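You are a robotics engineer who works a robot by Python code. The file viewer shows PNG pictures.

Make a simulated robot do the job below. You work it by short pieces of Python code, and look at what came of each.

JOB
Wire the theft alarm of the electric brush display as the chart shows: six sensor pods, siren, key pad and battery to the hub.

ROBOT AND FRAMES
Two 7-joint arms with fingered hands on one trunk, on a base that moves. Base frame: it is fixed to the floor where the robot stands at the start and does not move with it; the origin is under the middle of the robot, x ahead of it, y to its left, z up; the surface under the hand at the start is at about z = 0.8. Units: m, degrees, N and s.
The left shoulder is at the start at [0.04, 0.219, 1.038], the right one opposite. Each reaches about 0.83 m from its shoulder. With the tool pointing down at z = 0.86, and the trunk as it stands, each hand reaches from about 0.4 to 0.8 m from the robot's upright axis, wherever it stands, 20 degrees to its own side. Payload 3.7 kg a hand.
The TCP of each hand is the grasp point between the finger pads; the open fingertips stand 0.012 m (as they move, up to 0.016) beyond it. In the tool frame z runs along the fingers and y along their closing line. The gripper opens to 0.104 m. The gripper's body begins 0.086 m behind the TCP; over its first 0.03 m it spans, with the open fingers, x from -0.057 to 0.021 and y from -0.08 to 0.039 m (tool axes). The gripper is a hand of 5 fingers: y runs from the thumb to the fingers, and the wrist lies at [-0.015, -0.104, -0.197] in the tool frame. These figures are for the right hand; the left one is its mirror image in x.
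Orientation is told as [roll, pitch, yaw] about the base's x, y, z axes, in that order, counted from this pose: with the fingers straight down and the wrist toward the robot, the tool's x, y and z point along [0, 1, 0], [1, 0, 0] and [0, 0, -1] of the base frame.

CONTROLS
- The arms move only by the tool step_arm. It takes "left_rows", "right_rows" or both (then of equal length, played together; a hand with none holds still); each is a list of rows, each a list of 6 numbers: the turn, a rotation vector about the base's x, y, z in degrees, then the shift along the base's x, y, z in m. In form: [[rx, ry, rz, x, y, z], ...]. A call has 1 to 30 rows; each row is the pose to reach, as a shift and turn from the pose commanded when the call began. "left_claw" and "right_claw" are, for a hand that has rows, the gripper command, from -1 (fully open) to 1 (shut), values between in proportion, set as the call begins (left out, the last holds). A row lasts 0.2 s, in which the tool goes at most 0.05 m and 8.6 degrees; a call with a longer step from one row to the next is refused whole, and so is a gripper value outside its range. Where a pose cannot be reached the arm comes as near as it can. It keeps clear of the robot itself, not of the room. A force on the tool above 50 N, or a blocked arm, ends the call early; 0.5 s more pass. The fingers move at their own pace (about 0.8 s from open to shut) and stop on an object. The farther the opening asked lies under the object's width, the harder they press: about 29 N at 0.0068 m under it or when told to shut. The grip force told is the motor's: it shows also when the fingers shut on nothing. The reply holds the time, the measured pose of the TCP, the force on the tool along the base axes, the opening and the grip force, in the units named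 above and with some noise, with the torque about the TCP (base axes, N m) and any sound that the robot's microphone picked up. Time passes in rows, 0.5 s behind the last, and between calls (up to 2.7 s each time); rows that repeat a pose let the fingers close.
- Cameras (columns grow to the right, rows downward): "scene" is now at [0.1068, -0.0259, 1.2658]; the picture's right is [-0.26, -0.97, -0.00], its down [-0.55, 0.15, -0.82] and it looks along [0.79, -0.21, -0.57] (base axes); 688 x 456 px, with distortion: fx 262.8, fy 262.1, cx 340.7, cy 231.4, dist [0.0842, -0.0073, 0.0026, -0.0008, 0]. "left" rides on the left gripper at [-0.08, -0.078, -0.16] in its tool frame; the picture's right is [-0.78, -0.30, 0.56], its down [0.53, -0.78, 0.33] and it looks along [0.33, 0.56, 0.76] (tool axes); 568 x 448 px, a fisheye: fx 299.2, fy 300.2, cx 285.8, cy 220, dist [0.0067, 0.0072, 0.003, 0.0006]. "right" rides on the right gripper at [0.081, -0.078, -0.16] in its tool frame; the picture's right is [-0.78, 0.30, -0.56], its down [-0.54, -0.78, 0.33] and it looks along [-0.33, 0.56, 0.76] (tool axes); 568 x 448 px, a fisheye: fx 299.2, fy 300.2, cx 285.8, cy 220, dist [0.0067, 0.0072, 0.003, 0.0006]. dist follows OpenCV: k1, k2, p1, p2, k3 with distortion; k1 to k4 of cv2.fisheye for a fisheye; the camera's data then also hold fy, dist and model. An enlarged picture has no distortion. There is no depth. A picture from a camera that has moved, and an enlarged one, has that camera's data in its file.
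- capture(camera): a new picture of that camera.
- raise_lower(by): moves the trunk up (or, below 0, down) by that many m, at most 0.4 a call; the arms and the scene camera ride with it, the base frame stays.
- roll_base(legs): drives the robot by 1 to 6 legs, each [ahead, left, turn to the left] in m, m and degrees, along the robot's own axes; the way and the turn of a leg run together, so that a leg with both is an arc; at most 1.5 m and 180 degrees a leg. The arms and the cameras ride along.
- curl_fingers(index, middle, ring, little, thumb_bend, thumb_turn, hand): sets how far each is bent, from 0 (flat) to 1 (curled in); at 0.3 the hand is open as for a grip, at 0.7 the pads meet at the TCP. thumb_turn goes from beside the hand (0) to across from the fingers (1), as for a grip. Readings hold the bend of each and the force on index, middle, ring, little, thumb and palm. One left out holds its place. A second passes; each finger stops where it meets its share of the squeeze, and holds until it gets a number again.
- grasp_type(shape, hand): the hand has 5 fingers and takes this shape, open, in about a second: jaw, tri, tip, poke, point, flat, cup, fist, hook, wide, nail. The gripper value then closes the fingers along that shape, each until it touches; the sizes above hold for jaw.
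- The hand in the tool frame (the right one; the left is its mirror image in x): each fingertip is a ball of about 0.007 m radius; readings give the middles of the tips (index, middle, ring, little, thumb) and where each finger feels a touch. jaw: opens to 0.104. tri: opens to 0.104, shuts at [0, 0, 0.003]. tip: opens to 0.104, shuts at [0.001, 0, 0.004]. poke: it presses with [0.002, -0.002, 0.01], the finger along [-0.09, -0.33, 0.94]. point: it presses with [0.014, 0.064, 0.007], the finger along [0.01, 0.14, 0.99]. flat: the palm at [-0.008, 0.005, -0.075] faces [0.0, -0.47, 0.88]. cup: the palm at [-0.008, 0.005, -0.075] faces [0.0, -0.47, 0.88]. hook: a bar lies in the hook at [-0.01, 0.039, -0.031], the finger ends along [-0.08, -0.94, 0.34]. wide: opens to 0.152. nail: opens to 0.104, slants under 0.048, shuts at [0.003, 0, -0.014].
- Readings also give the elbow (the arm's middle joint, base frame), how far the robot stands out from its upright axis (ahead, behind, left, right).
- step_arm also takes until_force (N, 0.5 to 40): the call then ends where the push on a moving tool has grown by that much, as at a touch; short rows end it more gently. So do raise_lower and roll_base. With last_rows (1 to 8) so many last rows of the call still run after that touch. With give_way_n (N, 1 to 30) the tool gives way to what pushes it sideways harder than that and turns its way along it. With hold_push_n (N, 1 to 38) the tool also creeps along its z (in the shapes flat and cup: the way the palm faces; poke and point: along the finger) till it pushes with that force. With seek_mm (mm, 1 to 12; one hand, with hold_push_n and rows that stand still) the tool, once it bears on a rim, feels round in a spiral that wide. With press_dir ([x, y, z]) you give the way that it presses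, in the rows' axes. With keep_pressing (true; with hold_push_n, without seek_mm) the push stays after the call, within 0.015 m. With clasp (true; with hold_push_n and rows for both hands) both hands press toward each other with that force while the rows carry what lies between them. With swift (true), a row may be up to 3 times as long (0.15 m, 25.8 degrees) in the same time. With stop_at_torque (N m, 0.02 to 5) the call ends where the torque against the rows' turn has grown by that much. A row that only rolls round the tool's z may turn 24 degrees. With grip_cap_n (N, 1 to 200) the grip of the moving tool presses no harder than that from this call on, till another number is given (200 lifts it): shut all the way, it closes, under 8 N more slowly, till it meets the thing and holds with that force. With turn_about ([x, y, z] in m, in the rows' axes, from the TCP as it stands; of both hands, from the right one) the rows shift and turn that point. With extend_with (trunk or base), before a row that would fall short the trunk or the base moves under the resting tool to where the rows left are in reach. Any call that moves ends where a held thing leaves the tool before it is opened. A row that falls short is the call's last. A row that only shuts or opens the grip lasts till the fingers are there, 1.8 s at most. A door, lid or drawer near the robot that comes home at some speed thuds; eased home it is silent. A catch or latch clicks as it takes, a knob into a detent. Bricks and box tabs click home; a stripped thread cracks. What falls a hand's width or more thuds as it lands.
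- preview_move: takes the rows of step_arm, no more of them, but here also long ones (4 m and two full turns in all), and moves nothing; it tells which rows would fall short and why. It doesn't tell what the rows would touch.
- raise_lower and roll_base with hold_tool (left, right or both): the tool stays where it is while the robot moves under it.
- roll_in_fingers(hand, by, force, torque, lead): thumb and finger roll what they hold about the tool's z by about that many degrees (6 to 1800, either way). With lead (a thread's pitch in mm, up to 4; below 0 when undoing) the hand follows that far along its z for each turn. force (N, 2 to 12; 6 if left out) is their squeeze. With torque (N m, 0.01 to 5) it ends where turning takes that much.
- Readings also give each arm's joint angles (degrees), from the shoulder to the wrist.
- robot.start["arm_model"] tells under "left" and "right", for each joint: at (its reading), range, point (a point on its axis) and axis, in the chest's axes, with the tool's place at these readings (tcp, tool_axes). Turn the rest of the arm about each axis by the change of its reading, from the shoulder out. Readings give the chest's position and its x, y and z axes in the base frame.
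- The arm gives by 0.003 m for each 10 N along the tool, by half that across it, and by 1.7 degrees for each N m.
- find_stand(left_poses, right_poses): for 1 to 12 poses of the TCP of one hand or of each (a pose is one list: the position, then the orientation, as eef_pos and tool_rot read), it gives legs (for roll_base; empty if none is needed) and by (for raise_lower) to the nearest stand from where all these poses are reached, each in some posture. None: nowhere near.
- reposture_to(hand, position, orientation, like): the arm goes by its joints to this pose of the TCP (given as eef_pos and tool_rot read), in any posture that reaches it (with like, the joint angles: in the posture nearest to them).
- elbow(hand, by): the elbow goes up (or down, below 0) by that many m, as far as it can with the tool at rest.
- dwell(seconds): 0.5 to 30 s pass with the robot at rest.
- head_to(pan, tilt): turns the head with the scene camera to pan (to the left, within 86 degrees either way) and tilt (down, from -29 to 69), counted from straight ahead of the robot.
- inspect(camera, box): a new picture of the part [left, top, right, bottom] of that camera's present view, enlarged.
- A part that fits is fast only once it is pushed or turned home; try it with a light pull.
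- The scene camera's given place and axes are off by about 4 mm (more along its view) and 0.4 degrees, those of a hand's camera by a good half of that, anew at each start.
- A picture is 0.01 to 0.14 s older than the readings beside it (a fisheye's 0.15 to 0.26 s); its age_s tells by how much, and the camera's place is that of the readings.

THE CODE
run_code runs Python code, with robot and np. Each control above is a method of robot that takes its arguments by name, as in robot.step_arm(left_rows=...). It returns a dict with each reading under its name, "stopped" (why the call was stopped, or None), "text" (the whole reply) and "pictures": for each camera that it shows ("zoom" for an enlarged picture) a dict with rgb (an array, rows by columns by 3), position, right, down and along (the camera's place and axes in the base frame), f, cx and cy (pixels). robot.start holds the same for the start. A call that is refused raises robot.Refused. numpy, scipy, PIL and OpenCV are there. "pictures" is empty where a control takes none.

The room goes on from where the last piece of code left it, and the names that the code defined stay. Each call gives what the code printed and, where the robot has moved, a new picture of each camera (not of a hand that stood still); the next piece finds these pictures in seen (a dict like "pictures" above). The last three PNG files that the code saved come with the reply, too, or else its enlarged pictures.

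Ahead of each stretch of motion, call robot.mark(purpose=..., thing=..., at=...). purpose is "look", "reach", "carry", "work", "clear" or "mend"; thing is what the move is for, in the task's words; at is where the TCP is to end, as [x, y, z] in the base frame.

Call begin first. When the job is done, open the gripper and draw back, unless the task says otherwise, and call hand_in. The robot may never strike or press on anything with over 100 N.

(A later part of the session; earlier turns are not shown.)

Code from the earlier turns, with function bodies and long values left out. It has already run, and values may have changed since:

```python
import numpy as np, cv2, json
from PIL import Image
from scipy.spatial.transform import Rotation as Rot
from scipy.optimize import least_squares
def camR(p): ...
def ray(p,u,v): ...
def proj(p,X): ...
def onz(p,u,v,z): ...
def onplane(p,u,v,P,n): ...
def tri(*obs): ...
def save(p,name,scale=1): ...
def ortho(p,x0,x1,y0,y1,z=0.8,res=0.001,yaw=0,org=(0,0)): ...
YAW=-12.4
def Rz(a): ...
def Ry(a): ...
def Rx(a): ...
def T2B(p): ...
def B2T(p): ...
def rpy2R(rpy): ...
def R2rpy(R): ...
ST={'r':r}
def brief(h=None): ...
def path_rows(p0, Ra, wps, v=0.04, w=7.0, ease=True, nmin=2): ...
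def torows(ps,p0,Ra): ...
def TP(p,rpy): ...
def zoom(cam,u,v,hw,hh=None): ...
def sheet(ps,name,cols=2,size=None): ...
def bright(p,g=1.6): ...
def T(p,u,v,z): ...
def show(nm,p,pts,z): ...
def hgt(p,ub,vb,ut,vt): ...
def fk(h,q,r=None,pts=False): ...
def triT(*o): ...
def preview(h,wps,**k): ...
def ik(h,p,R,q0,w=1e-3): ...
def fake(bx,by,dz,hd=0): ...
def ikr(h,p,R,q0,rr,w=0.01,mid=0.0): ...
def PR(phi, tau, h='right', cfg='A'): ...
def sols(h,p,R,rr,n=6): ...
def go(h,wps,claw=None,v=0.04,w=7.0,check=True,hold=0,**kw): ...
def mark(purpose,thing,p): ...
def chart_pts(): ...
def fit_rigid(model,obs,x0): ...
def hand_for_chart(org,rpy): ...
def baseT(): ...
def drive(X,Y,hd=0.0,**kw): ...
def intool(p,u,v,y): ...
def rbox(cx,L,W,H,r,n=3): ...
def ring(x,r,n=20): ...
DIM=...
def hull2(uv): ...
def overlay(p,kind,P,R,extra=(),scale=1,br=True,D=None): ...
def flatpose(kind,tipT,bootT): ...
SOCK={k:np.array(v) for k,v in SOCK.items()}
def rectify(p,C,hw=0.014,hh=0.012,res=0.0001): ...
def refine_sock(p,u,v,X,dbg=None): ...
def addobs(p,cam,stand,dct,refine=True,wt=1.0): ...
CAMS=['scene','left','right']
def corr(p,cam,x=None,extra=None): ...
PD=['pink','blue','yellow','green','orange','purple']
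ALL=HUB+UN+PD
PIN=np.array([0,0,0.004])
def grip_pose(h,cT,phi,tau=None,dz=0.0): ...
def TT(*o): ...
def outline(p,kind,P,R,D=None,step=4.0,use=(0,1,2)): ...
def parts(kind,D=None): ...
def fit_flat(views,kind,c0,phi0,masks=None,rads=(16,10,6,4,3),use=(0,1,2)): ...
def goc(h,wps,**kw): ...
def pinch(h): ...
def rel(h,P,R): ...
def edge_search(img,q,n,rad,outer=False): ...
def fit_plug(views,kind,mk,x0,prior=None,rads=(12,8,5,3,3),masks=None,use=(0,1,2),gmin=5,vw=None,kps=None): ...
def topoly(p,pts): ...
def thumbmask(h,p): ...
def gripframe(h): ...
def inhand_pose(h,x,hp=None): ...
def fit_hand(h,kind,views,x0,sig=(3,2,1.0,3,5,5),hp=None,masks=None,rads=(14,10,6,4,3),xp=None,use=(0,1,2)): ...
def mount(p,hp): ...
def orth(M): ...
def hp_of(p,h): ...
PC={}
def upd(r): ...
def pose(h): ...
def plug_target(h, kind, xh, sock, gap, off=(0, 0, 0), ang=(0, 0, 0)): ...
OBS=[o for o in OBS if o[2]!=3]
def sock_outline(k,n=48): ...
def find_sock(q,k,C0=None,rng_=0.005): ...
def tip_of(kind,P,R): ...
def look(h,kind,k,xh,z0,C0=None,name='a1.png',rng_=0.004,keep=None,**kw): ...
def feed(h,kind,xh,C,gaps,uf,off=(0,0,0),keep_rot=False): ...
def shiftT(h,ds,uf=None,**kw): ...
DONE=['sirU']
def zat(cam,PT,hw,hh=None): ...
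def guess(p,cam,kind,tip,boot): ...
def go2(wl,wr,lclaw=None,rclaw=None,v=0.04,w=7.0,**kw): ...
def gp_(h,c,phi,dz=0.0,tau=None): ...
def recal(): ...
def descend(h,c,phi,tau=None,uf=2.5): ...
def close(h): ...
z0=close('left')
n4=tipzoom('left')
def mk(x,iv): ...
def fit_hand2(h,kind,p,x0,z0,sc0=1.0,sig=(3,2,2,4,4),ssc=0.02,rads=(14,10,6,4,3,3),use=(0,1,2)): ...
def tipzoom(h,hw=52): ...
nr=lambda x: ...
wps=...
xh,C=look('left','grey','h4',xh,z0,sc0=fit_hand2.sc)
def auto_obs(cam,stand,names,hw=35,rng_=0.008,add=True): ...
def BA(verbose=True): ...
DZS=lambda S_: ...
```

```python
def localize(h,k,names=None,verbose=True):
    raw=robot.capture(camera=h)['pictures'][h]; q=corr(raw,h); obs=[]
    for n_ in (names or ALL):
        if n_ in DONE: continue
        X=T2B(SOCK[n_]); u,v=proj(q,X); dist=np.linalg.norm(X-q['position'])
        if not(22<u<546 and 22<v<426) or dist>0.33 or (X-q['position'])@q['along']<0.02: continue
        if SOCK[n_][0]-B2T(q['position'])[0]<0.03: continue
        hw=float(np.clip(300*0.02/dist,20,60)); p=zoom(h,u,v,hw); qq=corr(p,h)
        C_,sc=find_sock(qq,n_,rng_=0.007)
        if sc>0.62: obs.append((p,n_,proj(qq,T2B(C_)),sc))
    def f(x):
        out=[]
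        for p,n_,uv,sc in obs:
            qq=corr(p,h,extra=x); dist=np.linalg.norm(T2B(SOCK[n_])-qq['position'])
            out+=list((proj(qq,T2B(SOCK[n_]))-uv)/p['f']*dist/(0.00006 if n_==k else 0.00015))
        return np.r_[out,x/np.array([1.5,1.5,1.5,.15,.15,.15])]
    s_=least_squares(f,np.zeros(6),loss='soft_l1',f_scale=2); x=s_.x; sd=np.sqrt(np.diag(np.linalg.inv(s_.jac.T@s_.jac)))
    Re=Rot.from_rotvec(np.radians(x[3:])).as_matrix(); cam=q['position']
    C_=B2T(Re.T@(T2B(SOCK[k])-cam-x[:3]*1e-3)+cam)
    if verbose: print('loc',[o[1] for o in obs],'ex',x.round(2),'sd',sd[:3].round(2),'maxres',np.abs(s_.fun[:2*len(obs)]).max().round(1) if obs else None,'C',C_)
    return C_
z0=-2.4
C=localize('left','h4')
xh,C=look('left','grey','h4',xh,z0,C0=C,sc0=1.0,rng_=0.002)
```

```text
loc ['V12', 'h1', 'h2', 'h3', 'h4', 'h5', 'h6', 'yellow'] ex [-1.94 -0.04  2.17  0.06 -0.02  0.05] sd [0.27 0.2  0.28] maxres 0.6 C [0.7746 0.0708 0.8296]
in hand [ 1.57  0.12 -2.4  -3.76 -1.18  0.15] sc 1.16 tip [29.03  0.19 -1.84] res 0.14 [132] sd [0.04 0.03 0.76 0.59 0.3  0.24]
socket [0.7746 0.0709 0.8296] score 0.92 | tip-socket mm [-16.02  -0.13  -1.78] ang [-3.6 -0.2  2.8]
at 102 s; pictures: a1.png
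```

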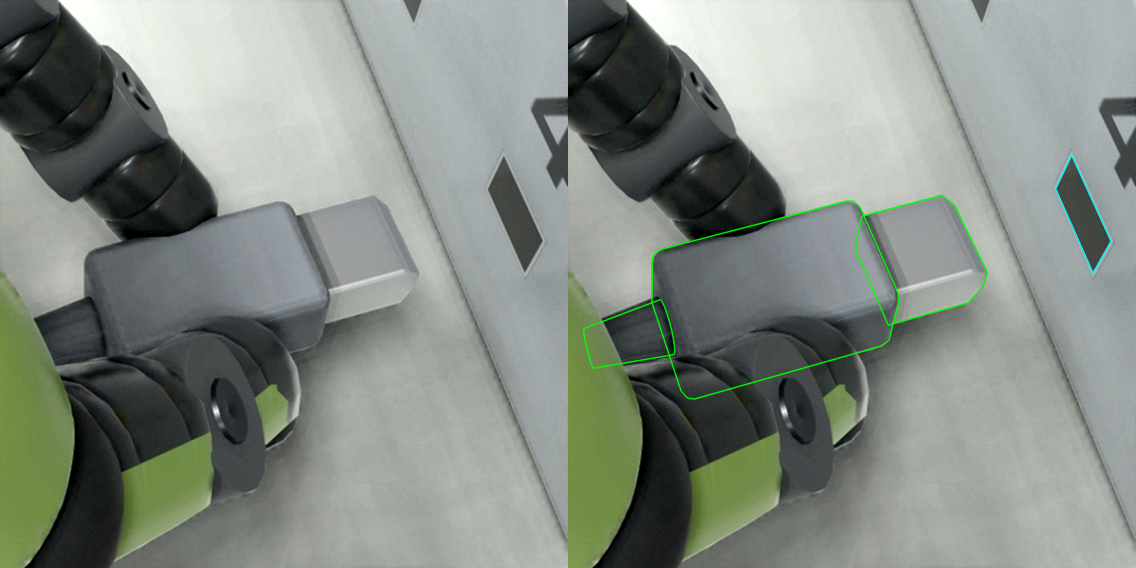

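```python
def plug_target(h,kind,xh,sock,gap,off=(0,0,0),ang=(0,0,0)):
    D=DIM[kind]; Rp=Rz(YAW)@Rot.from_euler('xyz',ang,degrees=True).as_matrix()
    tip=T2B(np.array(sock)+off)-Rp[:,0]*gap; P=tip-Rp[:,0]*(D['L']/2+D['tl'])
    G=Rp@Rot.from_euler('xyz',xh[3:6],degrees=True).as_matrix().T; R=G@gripframe(h).T
    return P-G@(np.array(xh[:3])/1e3)-R@PIN,R
def look(h,kind,k,xh,z0,C0=None,name='a1.png',rng_=0.002,**kw):
    p=tipzoom(h); q=corr(p,h)
    xh,im,(P,R,_)=fit_hand2(h,kind,p,xh,z0,**kw)
    C,sc=find_sock(q,k,C0,rng_)
    tip=tip_of(kind,P,R); ang=Rot.from_matrix(Rz(-YAW)@orth(R)).as_euler('xyz',degrees=True)
    print('socket',C,'score',round(sc,2),'| tip-socket mm',((tip-C)*1e3).round(2),'ang',ang.round(1))
    uv=proj(q,(C+sock_outline(k))@Rz(YAW).T); cv2.polylines(im,[(uv*16).astype('int32')],True,(0,255,255),1,cv2.LINE_AA,4)
    look.ims=[bright(p),im]; look.p=p; look.sc=sc; look.err=(tip-C)*1e3; look.ang=ang
    if name: sheet(look.ims,name)
    return xh,C
def feed(h,kind,xh,C,gaps,uf,off=(0,0,0)):
    p0,Ra=pose(h); x_=nr(xh) if 'tr' in DIM[kind] else np.array(xh)
    ps=[plug_target(h,kind,x_,C,g_,off=off) for g_ in gaps]
    r=upd(robot.step_arm(**{h+'_rows':torows(ps,p0,Ra)},until_force=uf)); brief(h); print('heard',r.get('heard')); return r
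mark('work','grey lead into hub 4',plug_target('left','grey',xh,C,-0.013)[0])
go('left',[plug_target('left','grey',xh,C,0.0035)],v=0.007,w=2.5,hold=1); brief('left')
C=localize('left','h4')
xh,C=look('left','grey','h4',xh,z0,C0=C,sc0=1.01)
ims=look.ims
if look.sc>0.5 and fit_hand2.res<0.4 and np.abs(look.err[1:]).max()<3:
    r=feed('left','grey',xh,C,[0.002,0.001,-0.001,-0.003,-0.005,-0.007],5)
    xh2,C2=look('left','grey','h4',xh,z0,C0=C,sc0=1.01,use=(0,),rng_=0.0005,name=None)
    sheet(ims+look.ims,'a1.png')
```

```text
left T [0.74   0.0698 0.8373] rpyT [-39.2  -3.5  89.8] F [-0.5  0.1 -0.5] w 0.0098 g 13.1 ff [13.1, 0.0, 0.0, 0.1, 13.1, 0.0] 
   q [48.4, -1.3, -65.4, 62.2, -11.0, -102.2, 151.5] elbowT [0.421 0.189 0.996]
stopped None t 102.9 []
loc ['V12', 'h1', 'h2', 'h3', 'h5', 'h6', 'blue', 'yellow', 'green'] ex [ 2.45  0.68  0.08 -0.22  0.11  0.27] sd [0.21 0.15 0.16] maxres 0.6 C [0.771  0.0698 0.8322]
in hand [ 1.82  0.09 -2.4  -1.05 -1.34  0.39] sc 2.46 tip [29.63  0.28 -1.75] res 0.19 [115] sd [0.05 0.04 0.88 0.76 0.38 0.32]
socket [0.771  0.0699 0.8322] score 0.44 | tip-socket mm [ 1.16  0.36 -0.1 ] ang [ 2.5 -0.5  0.2]
at 103 s; pictures: scene, left, a1.png
```

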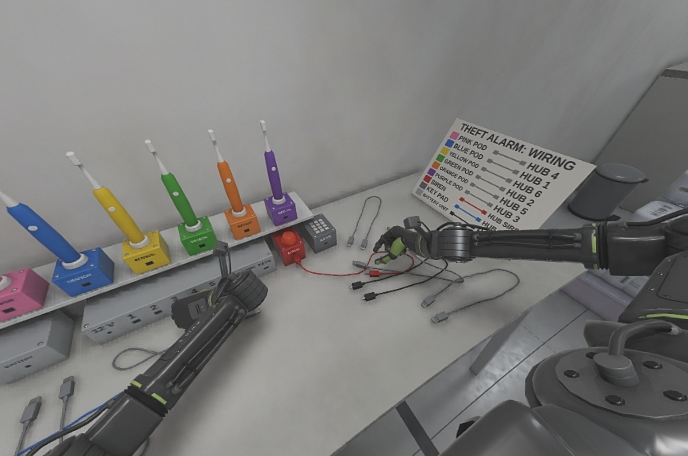

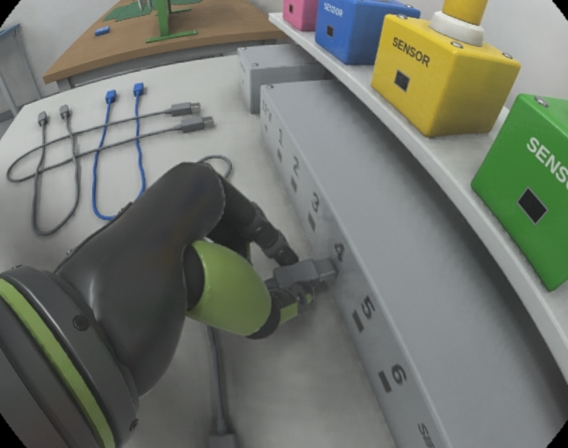

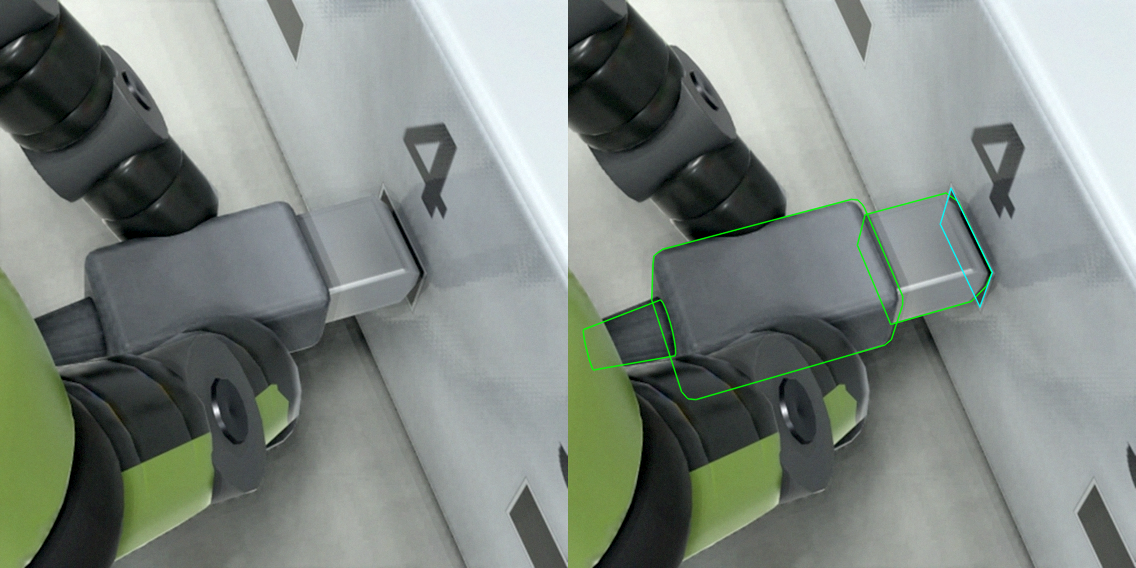

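```python
r=shiftT('left',[[x_/1e3,0,0] for x_ in (1.5,3,5,7)],uf=6)
X1=pinch('left')[0]
if r['stopped'] is None:
    r=shiftT('left',[[x_/1e3,0,0] for x_ in (2,4,6,8,9.5,11)],uf=13)
p=tipzoom('left'); sheet([bright(p)],'a1.png',cols=1)
```

```text
left T [0.7422 0.0681 0.8385] rpyT [-39.2  -3.7  89.8] F [-2.4 -0.  -0.5] w 0.0088 g 24.4 ff [23.4, 0.1, 0.1, 0.1, 23.7, 0.0] 
   q [49.5, -1.3, -66.8, 61.6, -9.1, -102.3, 152.3] elbowT [0.429 0.189 1.001]
stopped stopped in row 4 (left hand): the force on the tool changed by as much as was asked; the commanded pose now lies on the row's line, as far along as the tool got t 104.2 []
at 104 s; pictures: scene, a1.png
```

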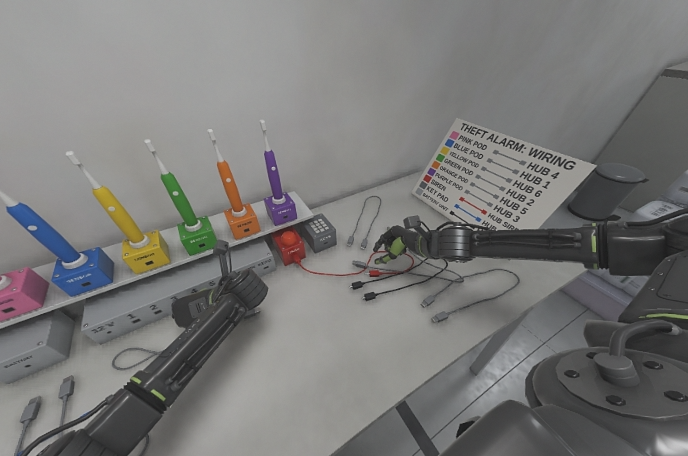

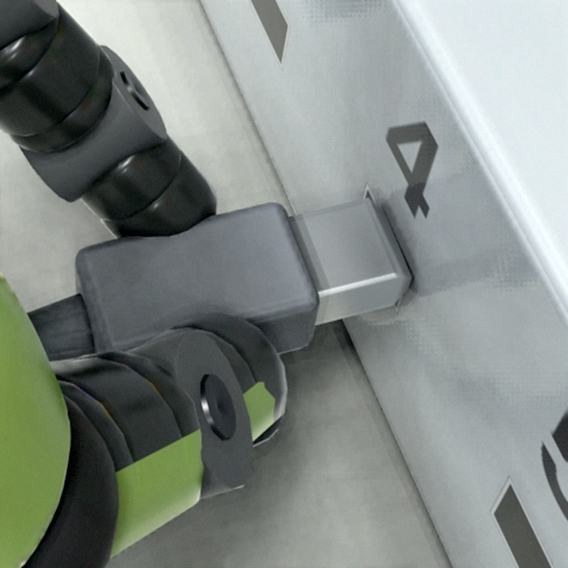

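```python
# drop the pictures taken while the arm was still settling, and solve again
OBS=[o for o in OBS if not(o[1]=='left' and abs(o[0]['position'][0]-0.67)<0.012 and abs(o[0]['position'][2]-1.01)<0.012)]
auto_obs('left',3,['h1','h2','h3','h5','h6','yellow','green','blue'],hw=40)
recal()
C=localize('left','h4')
xh2,C2=look('left','grey','h4',[0.5+2,0,0,-3,-1.3,0.3],z0,C0=C,sc0=1.01,rng_=0.0002,ssc=0.002,name=None)
im=look.ims[1]; big=cv2.resize(np.hstack([look.ims[0][150:350,280:480],im[150:350,280:480]]),None,fx=3,fy=3,interpolation=cv2.INTER_CUBIC); Image.fromarray(big).save('a1.png')
```

```text
h1 [-0.7 -0.   0. ] 0.82 | h2 [-0.8 -0.5  0. ] 0.82 | h3 [-0.9 -0.8  0. ] 0.83 | h5 [-1.  -1.7  0. ] 0.9 | h6 [-1.1 -2.   0. ] 0.86 | yellow [1.6 1.8 0. ] 0.92 | green [ 1.5 -1.1  0. ] 0.69 | blue [1.6 4.4 0. ] 0.96 | 
rms 0.3003586376961673 {'V12': 0.2446, 'h1': 0.1957, 'h2': 0.1536, 'h3': 0.1116, 'h4': 0.0696, 'h5': 0.0277, 'h6': -0.0143, 'hS': -0.062, 'hK': -0.1083, 'sirU': -0.1953, 'keyU': -0.3002, 'batU': 0.3694, 'pink': 0.3448, 'blue': 0.2348, 'yellow': 0.1248, 'green': 0.0148, 'orange': -0.0952, 'purple': -0.2051}
[ 0.7724  0.8274  0.8317  0.9387 -0.0011]
[[ 2.11 -1.68  5.82 -0.12 -0.46  0.39]
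 [-0.11 -0.09  1.17 -0.08  0.35  0.02]
 [ 0.03  0.48 -4.57 -0.05  0.2   0.13]]
left [ 0.38 -0.23  1.33] [-0.51  0.12  0.81 -0.07  0.    0.02]
left [0.47 0.21 1.33] [ 0.02  0.53 -0.08 -0.04  0.03  0.01]
left [ 0.5  -0.13  1.33] [-0.79  0.09 -0.08 -0.02  0.05 -0.03]
left [ 0.58 -0.24  1.33] [-1.05 -0.51  0.42  0.1   0.05 -0.02]
left [ 0.63 -0.12  1.03] [ 1.23 -0.78 -0.09 -0.03 -0.01 -0.03]
left [ 0.68 -0.17  1.01] [ 0.48  0.96 -1.19  0.03  0.03  0.08]
right [ 0.43 -0.48  1.06] [ 0.65 -0.39  0.1  -0.1   0.01 -0.07]
right [ 0.49 -0.54  1.03] [-0.41 -0.43 -0.88 -0.02  0.11 -0.01]
right [ 0.66 -0.26  1.01] [ 0.5   0.58  0.91 -0.05 -0.09  0.03]
scene [ 0.11 -0.5   1.42] [-0.13  0.01  0.05  0.01  0.01 -0.01]
scene [ 0.11 -0.02  1.27] [-0.02  0.1   0.05 -0.02 -0.02  0.03]
scene [ 0.22 -0.1   1.42] [-0.01 -0.42 -0.04  0.03 -0.01 -0.02]
scene [ 0.23 -0.02  1.42] [ 0.07  0.15 -0.08  0.04  0.   -0.  ]
loc ['V12', 'h1', 'h2', 'h3', 'h5', 'h6', 'blue', 'yellow', 'green'] ex [ 0.48  0.92 -1.18  0.04  0.03  0.09] sd [0.21 0.14 0.16] maxres 0.4 C [0.7723 0.0684 0.8329]
in hand [ 1.69  0.15 -2.4  -1.05 -2.62 -1.58] sc 1.3 tip [29.15 -0.61 -1.14] res 0.19 [121] sd [0.05 0.04 1.04 0.73 0.39 0.25]
socket [0.7723 0.0685 0.8329] score 0.04 | tip-socket mm [ 1.55 -0.81  0.87] ang [ 2.6 -1.7 -1.9]
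at 104 s; pictures: a1.png
```

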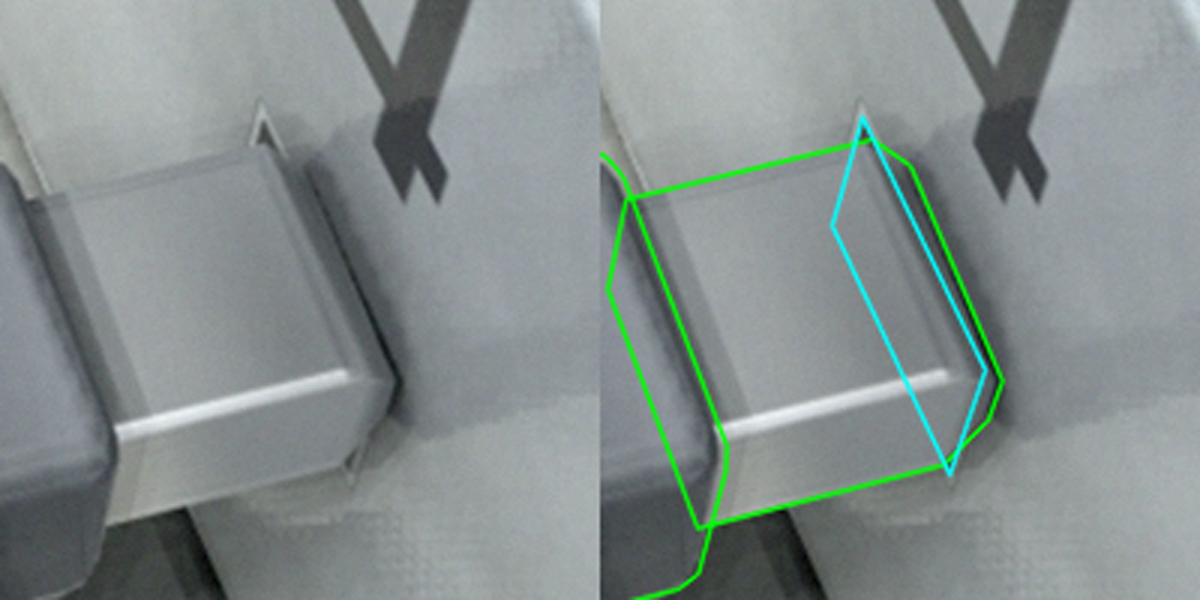

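```python
mark('mend','grey lead into hub 4',pose('left')[0]+T2B([0.012,0.002,-0.0037]))
r=shiftT('left',[[-0.003,0,0],[-0.0045,0.001,-0.002],[-0.0045,0.0021,-0.0037],[-0.0045,0.0021,-0.0037],[-0.0045,0.0021,-0.0037]])
C=localize('left','h4')
z0L=0.8
xh,C=look('left','grey','h4',[1.7,-1,0,-3,-2,0],z0L,C0=C,sc0=0.995,rng_=0.0005,name=None)
im=look.ims[1]; big=cv2.resize(np.hstack([look.ims[0][150:350,280:480],im[150:350,280:480]]),None,fx=3,fy=3,interpolation=cv2.INTER_CUBIC); Image.fromarray(big).save('a1.png')
```

```text
left T [0.7375 0.0713 0.8345] rpyT [-39.2  -3.7  89.8] F [ 0.  -0.6  0.2] w 0.0093 g 13.2 ff [12.5, 0.0, 0.0, 0.1, 12.7, 0.0] 
   q [48.9, -0.9, -67.0, 62.4, -9.4, -102.5, 152.5] elbowT [0.423 0.191 0.998]
stopped None t 105.2 []
loc ['V12', 'h1', 'h2', 'h3', 'h4', 'h5', 'h6', 'blue', 'yellow', 'green'] ex [ 0.74 -1.51  0.   -0.05 -0.1  -0.07] sd [0.2  0.14 0.16] maxres 1.2 C [0.7708 0.0711 0.8316]
in hand [ 1.2  -1.91  0.8  -1.25 -1.17 -0.68] sc -1.34 tip [27.98 -2.22  1.35] res 0.13 [121] sd [0.04 0.04 0.72 0.59 0.31 0.22]
socket [0.7708 0.0712 0.8316] score 0.85 | tip-socket mm [-2.75 -2.06  0.55] ang [ 2.4 -0.3 -0.9]
at 105 s; pictures: scene, left, a1.png
```

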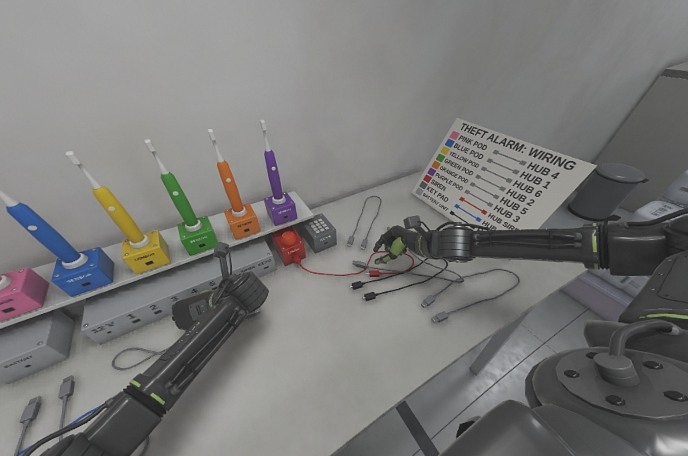

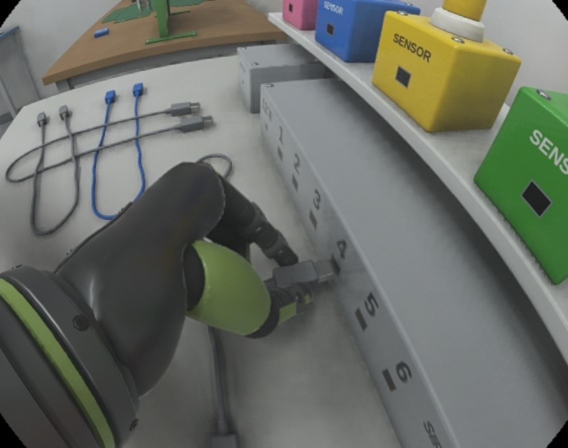

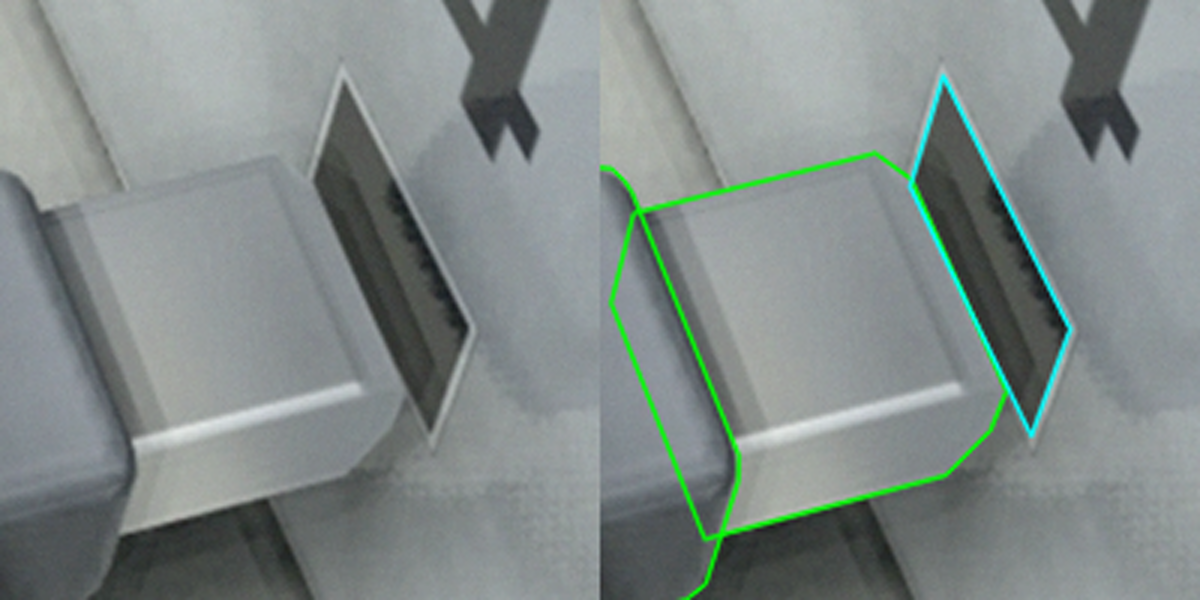

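```python
DIM['grey']=dict(L=.0277,W=.0157,H=.01265,tl=.013,tw=.01166,th=.00796,ch=.0022,cw=.00055,cl=.0019)
def bigview(name='a1.png',h='left'):
    x0=250 if h=='left' else 90
    big=cv2.resize(np.hstack([look.ims[0][150:350,x0:x0+230],look.ims[1][150:350,x0:x0+230]]),None,fx=3,fy=3,interpolation=cv2.INTER_CUBIC); Image.fromarray(big).save(name)
xh_=xh.copy(); xh_[3]=-2.0
go('left',[plug_target('left','grey',xh_,C,0.002)],v=0.007,w=2.5,hold=2); brief('left')
C=localize('left','h4')
xh,C=look('left','grey','h4',xh,z0L,C0=C,sc0=1.0,rng_=0.0004,name=None); bigview()
```

```text
left T [0.7386 0.0725 0.8347] rpyT [-38.8  -2.2  90.3] F [ 0.2 -1.1 -0.4] w 0.0094 g 12.5 ff [12.7, 0.0, 0.0, 0.0, 12.7, 0.0] 
   q [48.7, -0.4, -65.9, 63.0, -8.7, -102.3, 152.6] elbowT [0.427 0.196 0.999]
stopped None t 106.3 []
loc ['V12', 'h1', 'h2', 'h3', 'h4', 'h5', 'h6', 'blue', 'yellow', 'green'] ex [ 0.46 -0.05 -1.2   0.   -0.09  0.01] sd [0.2  0.13 0.14] maxres 0.5 C [0.7716 0.0695 0.8328]
in hand [ 1.31 -1.56  0.8  -2.61 -1.43 -0.35] sc -0.19 tip [28.1  -1.72  1.47] res 0.12 [120] sd [0.04 0.04 0.85 0.64 0.34 0.23]
socket [0.7716 0.0696 0.8328] score 0.83 | tip-socket mm [-2.32  1.47 -0.46] ang [-0.4 -0.2 -0.1]
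at 106 s; pictures: scene, a1.png
```

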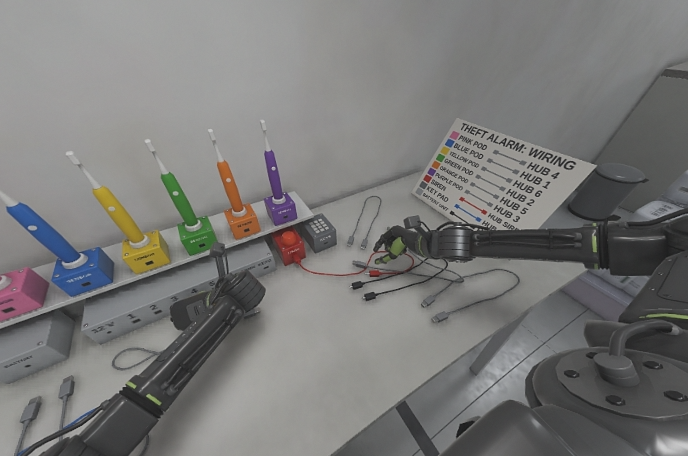

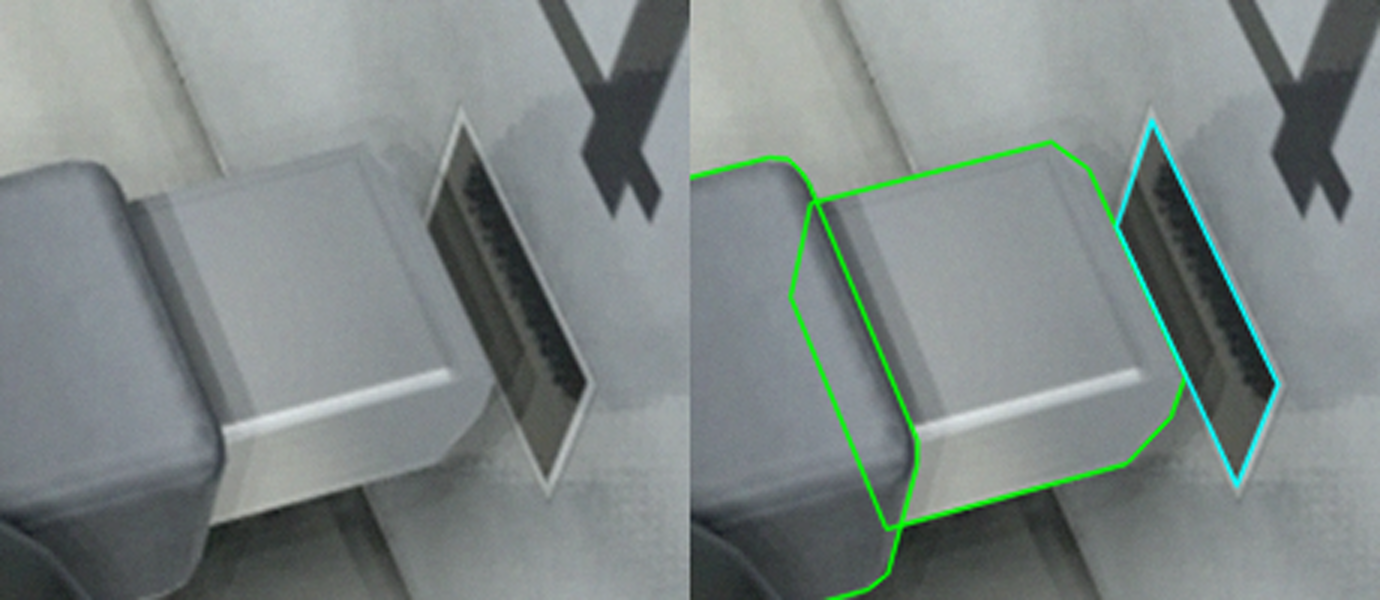

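```python
mark('work','grey lead into hub 4',pose('left')[0]+T2B([0.015,0,0]))
r=shiftT('left',[[0.0003,-0.0012,0.0003],[0.001,-0.0012,0.0003],[0.002,-0.0012,0.0003],[0.004,-0.0012,0.0003],[0.006,-0.0012,0.0003],[0.008,-0.0012,0.0003],[0.010,-0.0012,0.0003]],uf=5)
C=localize('left','h4')
xh2,C=look('left','grey','h4',xh,z0L,C0=C,sc0=1.0,rng_=0.0001,name=None,use=(0,),ssc=0.003); bigview()
```

```text
left T [0.7454 0.0733 0.8335] rpyT [-38.7  -2.2  90.2] F [0.2 0.  0. ] w 0.0078 g 24.5 ff [22.3, 0.0, 0.0, 0.1, 22.9, 0.0] 
   q [49.4, -1.2, -65.4, 60.8, -8.7, -100.9, 152.3] elbowT [0.426 0.192 0.999]
stopped stopped in row 7 (left hand): the force on the tool changed by as much as was asked; the commanded pose now lies on the row's line, as far along as the tool got t 108.5 []
loc ['V12', 'h1', 'h2', 'h3', 'h5', 'h6', 'blue', 'yellow', 'green'] ex [ 1.08 -1.31  0.8  -0.02 -0.14  0.02] sd [0.21 0.14 0.16] maxres 0.8 C [0.7706 0.0706 0.8308]
in hand [ 0.76 -1.47  0.8  -2.37 -1.61 -3.7 ] sc -0.23 tip [27.48 -3.2   1.55] res 0.18 [57] sd [0.04 0.05 1.49 0.98 0.51 0.24]
socket [0.7706 0.0708 0.8308] score 0.45 | tip-socket mm [ 4.83 -0.48  0.43] ang [-0.3 -0.2 -3.5]
at 108 s; pictures: scene, left, a1.png
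```

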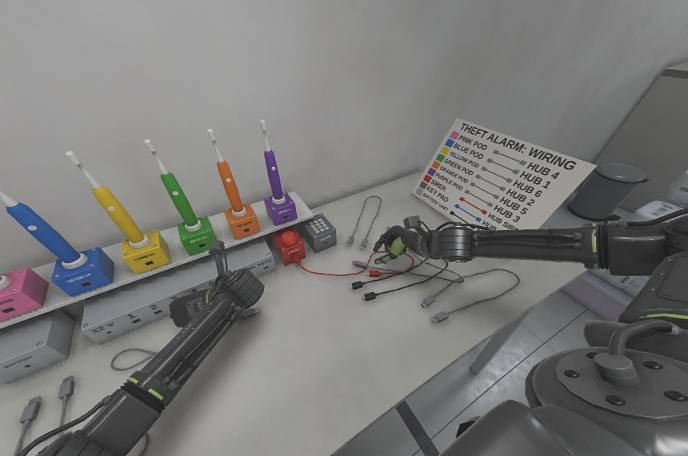

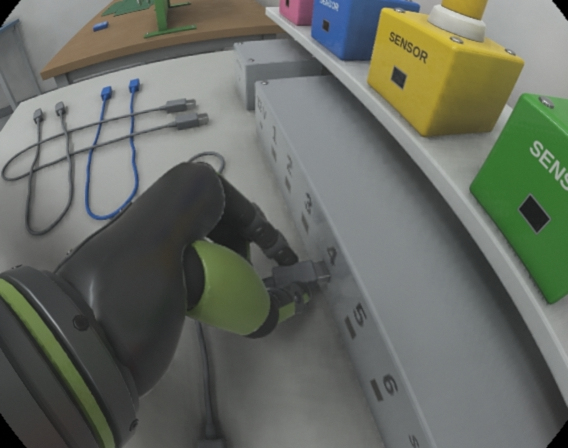

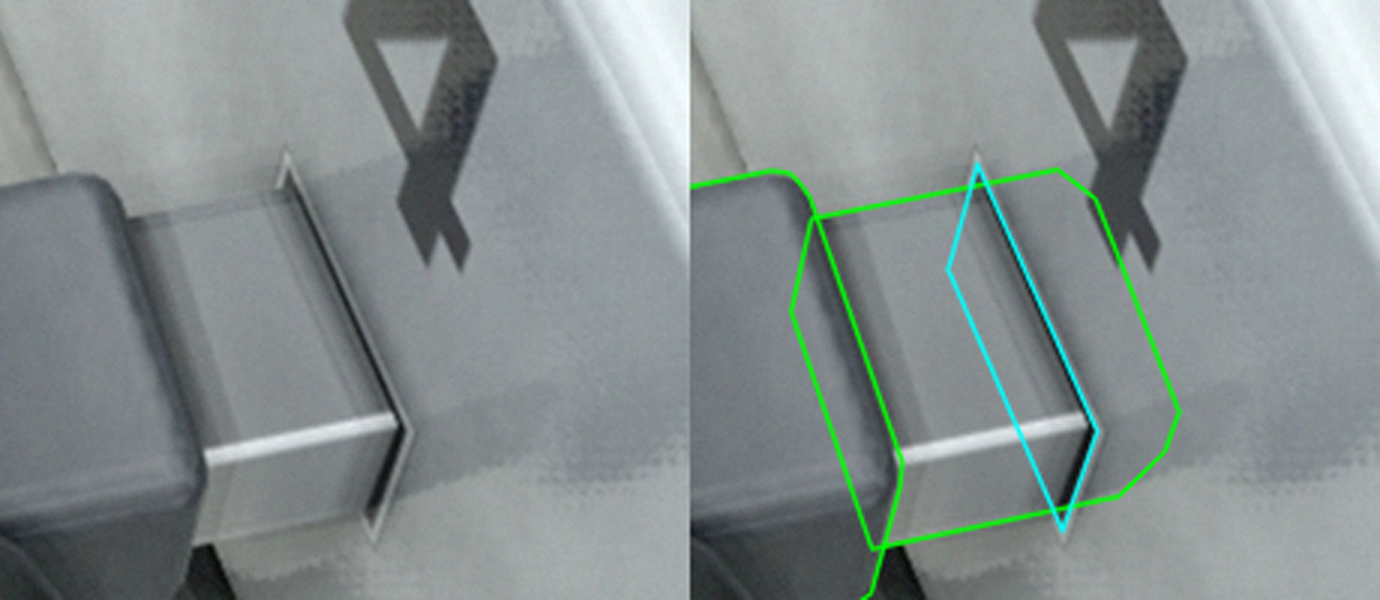

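```python
r=shiftT('left',[[x_/1e3,-0.0013,0] for x_ in (1,3,5,7,9,11,12.5,14)],uf=14)
p=tipzoom('left'); sheet([bright(p)],'a1.png',cols=1)
```

```text
left T [0.7549 0.0713 0.8346] rpyT [-38.7  -2.2  90.6] F [-9.6 -0.3  1.4] w 0.0074 g 29.0 ff [28.6, 0.1, 0.0, 0.0, 28.8, 0.1] 
   q [55.8, -1.1, -75.3, 56.1, 2.8, -99.0, 158.0] elbowT [0.444 0.191 1.026]
stopped None t 110.5 ['heard: snap']
['heard: snap']
at 110 s; pictures: scene, left, a1.png
```

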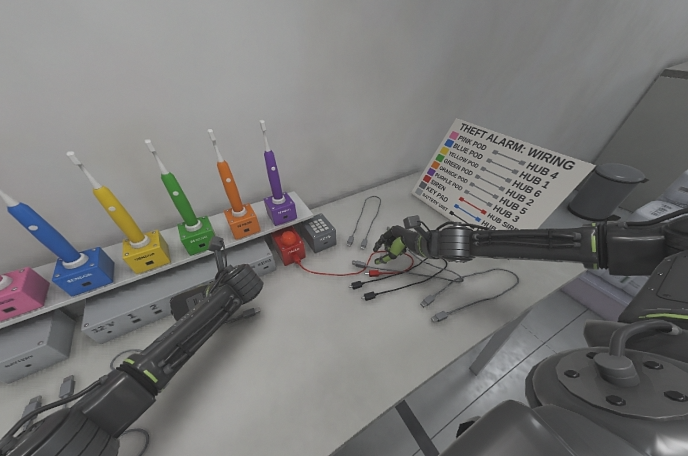

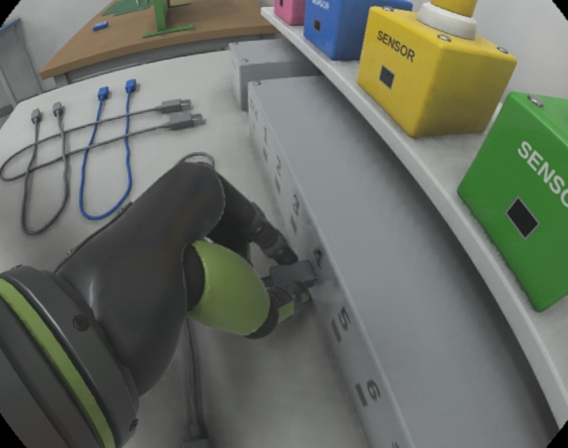

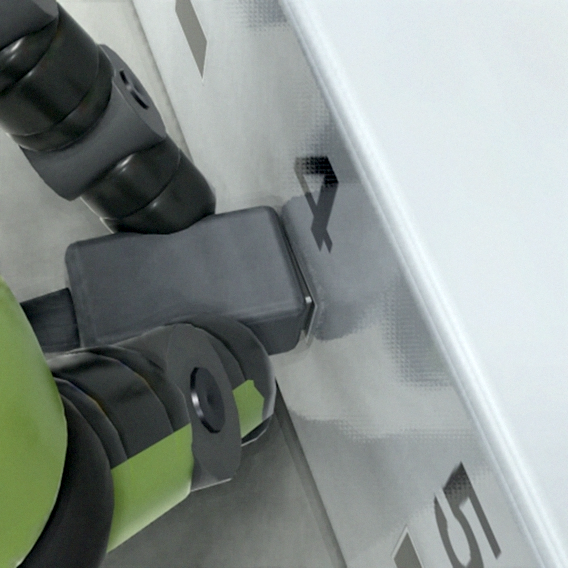

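```python
def tug(h):
    F0=-B2T(ST['r'][h+'_force'])[0]; d_=(max(F0,0)+3.2)/1.75e3
    r=shiftT(h,[[-d_*0.6,0,0],[-d_,0,0],[-d_,0,0],[-d_,0,0]]); F=B2T(r[h+'_mean force']); print('pull',F)
    if F[0]<1.6:
        r=shiftT(h,[[-0.0015,0,0]]*3); F=B2T(r[h+'_mean force']); print('pull',F)
    tug.p=tipzoom(h)
    return F[0]>=1.6
def release(h,thing,wps,claw=0.46,**kw):
    p0,Ra=pose(h); mark('clear',thing,p0+T2B([-0.03,0,0.04]))
    upd(robot.step_arm(**{h+'_rows':[[0]*6],h+'_claw':claw}))
    release.p=tipzoom(h)
    return [(p0+T2B([-0.010,0,0.018]),Ra),(p0+T2B([-0.035,0,0.045]),Ra)]
ok=tug('left')
if ok:
    DONE.append('h4')
    w0=release('left','grey lead in hub 4',None)
    cB=np.array([0.669,-0.0315,0.8063]); pB=-98.5
    mark('reach','other plug of the hub 4 lead',gp_('left',cB,pB)[0])
    go('left',w0+[gp_('left',[0.68,0.02],-50,0.075),gp_('left',cB,pB,0.022)],v=0.035,hold=1); brief('left')
    o1=zoom('left',300,290,62); o2=zat('scene',[0.72,0.03,0.82],75)
    sheet([bright(tug.p),bright(release.p),overlay(corr(o1,'left'),'grey',T2B(cB),Rz(YAW+pB)),bright(o2)],'a1.png')
```

```text
left T [0.753  0.0692 0.8336] rpyT [-39.   -2.1  90.5] F [2.  0.3 0.4] w 0.0073 g 28.6 ff [26.0, 0.0, 0.0, 0.0, 25.8, 0.0] 
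   q [55.2, -0.6, -75.4, 57.9, 2.3, -99.8, 158.4] elbowT [0.444 0.193 1.024]
stopped None t 111.7 []
pull [2.0126 0.7189 0.23  ]
left T [ 0.6716 -0.0272  0.833 ] rpyT [-40.    0.4  -8.2] F [-0.7  0.2  0.5] w 0.0305 g 0.0 ff [0.0, 0.0, 0.0, 0.0, 0.1, 0.0] 
   q [70.2, 29.1, -103.1, 85.9, 37.7, -18.6, 96.8] elbowT [0.448 0.354 1.098]
stopped None t 117.1 []
at 117 s; pictures: scene, left, a1.png
```

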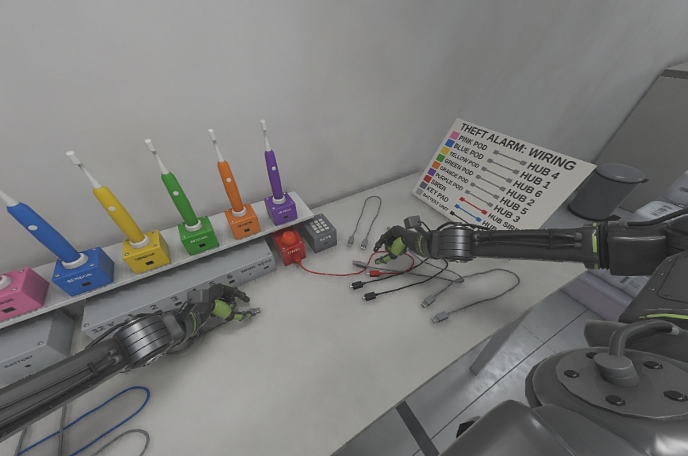

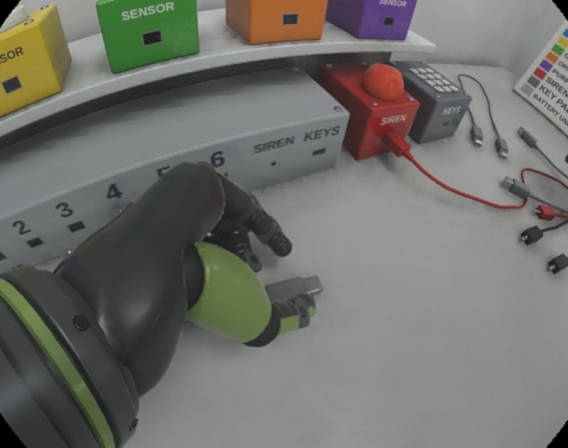

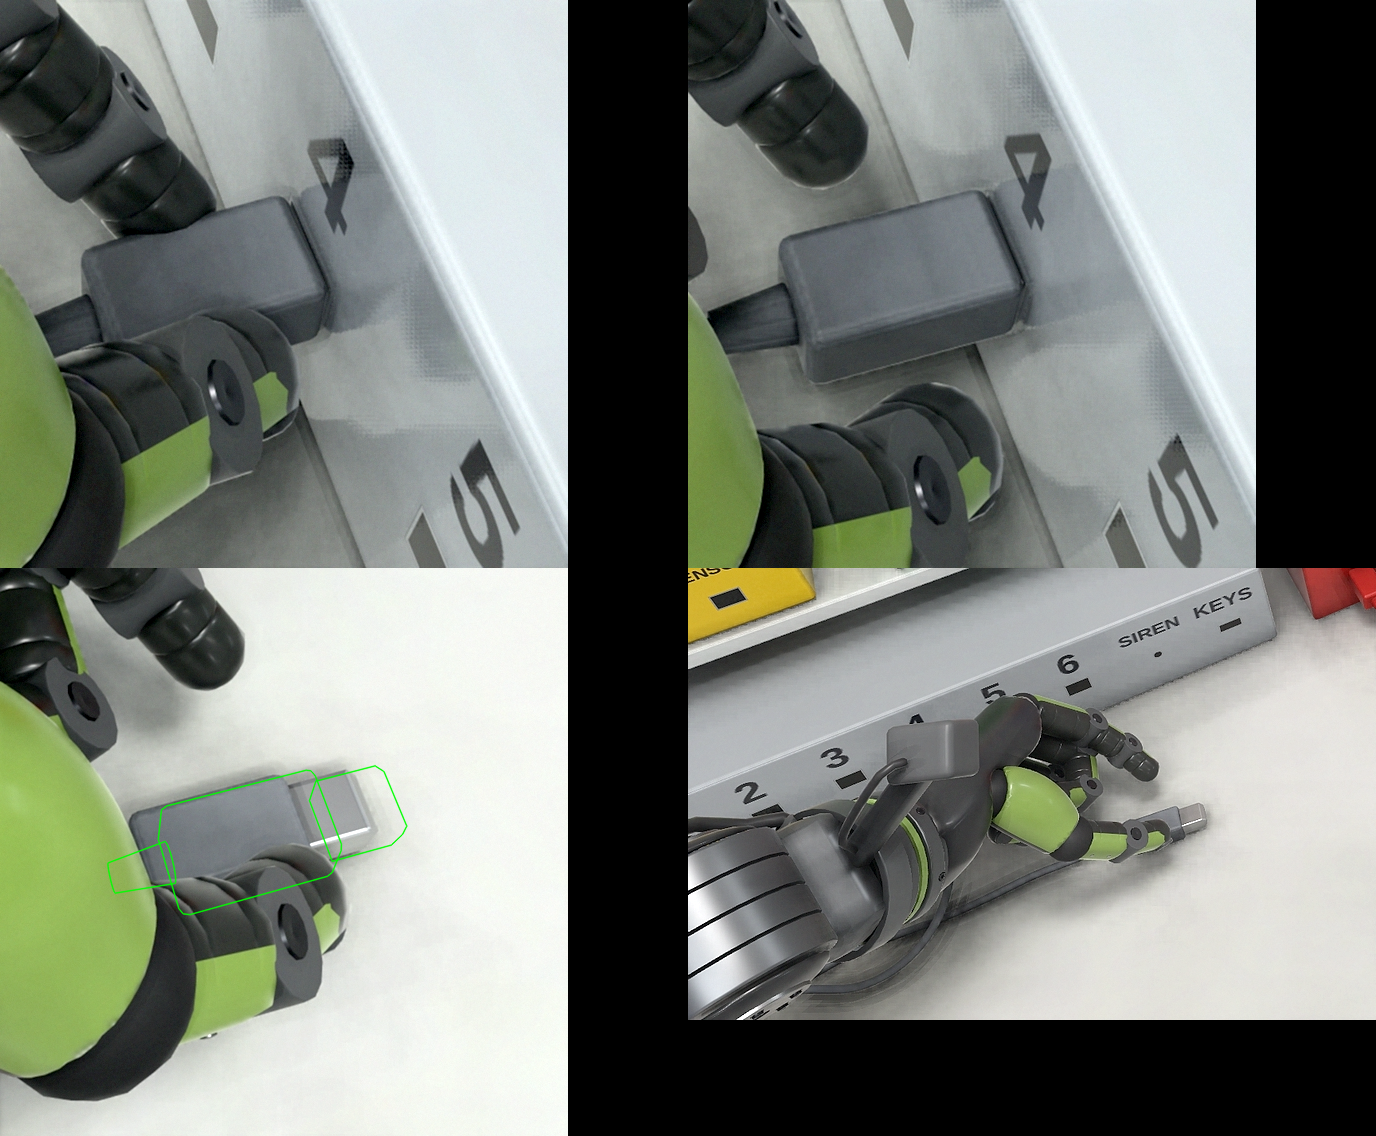

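```python
def grads(q):
    g_=cv2.GaussianBlur(np.asarray(q['rgb']).astype('float32').mean(2),(0,0),0.9)
    return cv2.Sobel(g_,cv2.CV_32F,1,0,ksize=3)/8,cv2.Sobel(g_,cv2.CV_32F,0,1,ksize=3)/8
def handmask(h,q):
    poly=OPENHAND if h=='right' else OPENHAND*np.array([-1,1],'float32')
    m=np.ones(np.asarray(q['rgb']).shape[:2],'float32')
    cv2.fillPoly(m,[(poly*q['f']+[q['cx'],q['cy']]).astype('int32')],0); return m
OPENHAND=topoly(o1,[(352,330),(325,280),(280,268),(225,300),(160,300),(145,240),(125,190),(120,100),(210,130),(255,90),(230,20),(150,-200),(-900,-200),(-900,900),(100,560),(330,440)])*np.array([-1,1],'float32')
def find_flat(p,cam,kind,c0,phi0,rng_=0.012,dphi=12,zoff=0.0):
    q=corr(p,cam); gx,gy=grads(q)
    if cam!='scene': m=handmask(cam,q); gx*=m; gy*=m
    z_=0.7997+DIM[kind]['H']/2+zoff; best=(c0[0],c0[1],phi0)
    for R_,st_,dp,sp in ((rng_*1e3,0.35,dphi,2.0),(0.6,0.1,2,0.5)):
        c_=np.array([best[0],best[1],z_]); ph0=best[2]; a=np.arange(-R_,R_+1e-9,st_); D=np.stack(np.meshgrid(a,a,indexing='ij'),-1).reshape(-1,2)
        c0_=proj(q,T2B(c_)); J=np.stack([proj(q,T2B(c_+[.001,0,0]))-c0_,proj(q,T2B(c_+[0,.001,0]))-c0_],1); bs=-9
        for ph in np.arange(ph0-dp,ph0+dp+1e-6,sp):
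            O=outline(q,kind,T2B(c_),Rz(YAW+ph),step=5.0); pts=np.array([o[4] for o in O]); n=np.array([o[5] for o in O]); ip=np.array([o[0] for o in O])
            P=(pts[None]+(D@J.T)[:,None]).astype('float32')
            v=cv2.remap(gx,P[...,0],P[...,1],cv2.INTER_LINEAR)*n[:,0]+cv2.remap(gy,P[...,0],P[...,1],cv2.INTER_LINEAR)*n[:,1]
            v=np.where(ip==1,np.abs(v)*0.7,v); sc=np.tanh(v/6).mean(1); i=sc.argmax()
            if sc[i]>bs: bs=sc[i]; best=(c_[0]+D[i,0]/1e3,c_[1]+D[i,1]/1e3,ph)
    c_=np.array([best[0],best[1],z_]); print('flat',c_,round(best[2],1),'score',round(bs,2)); find_flat.sc=bs
    find_flat.im=overlay(q,kind,T2B(c_),Rz(YAW+best[2])); return c_,best[2]
cB,pB=find_flat(o1,'left','grey',cB,pB); sheet([find_flat.im],'a1.png',cols=1)
```

```text
flat [ 0.6704 -0.0266  0.806 ] -98.0 score 0.29
at 117 s; pictures: a1.png
```

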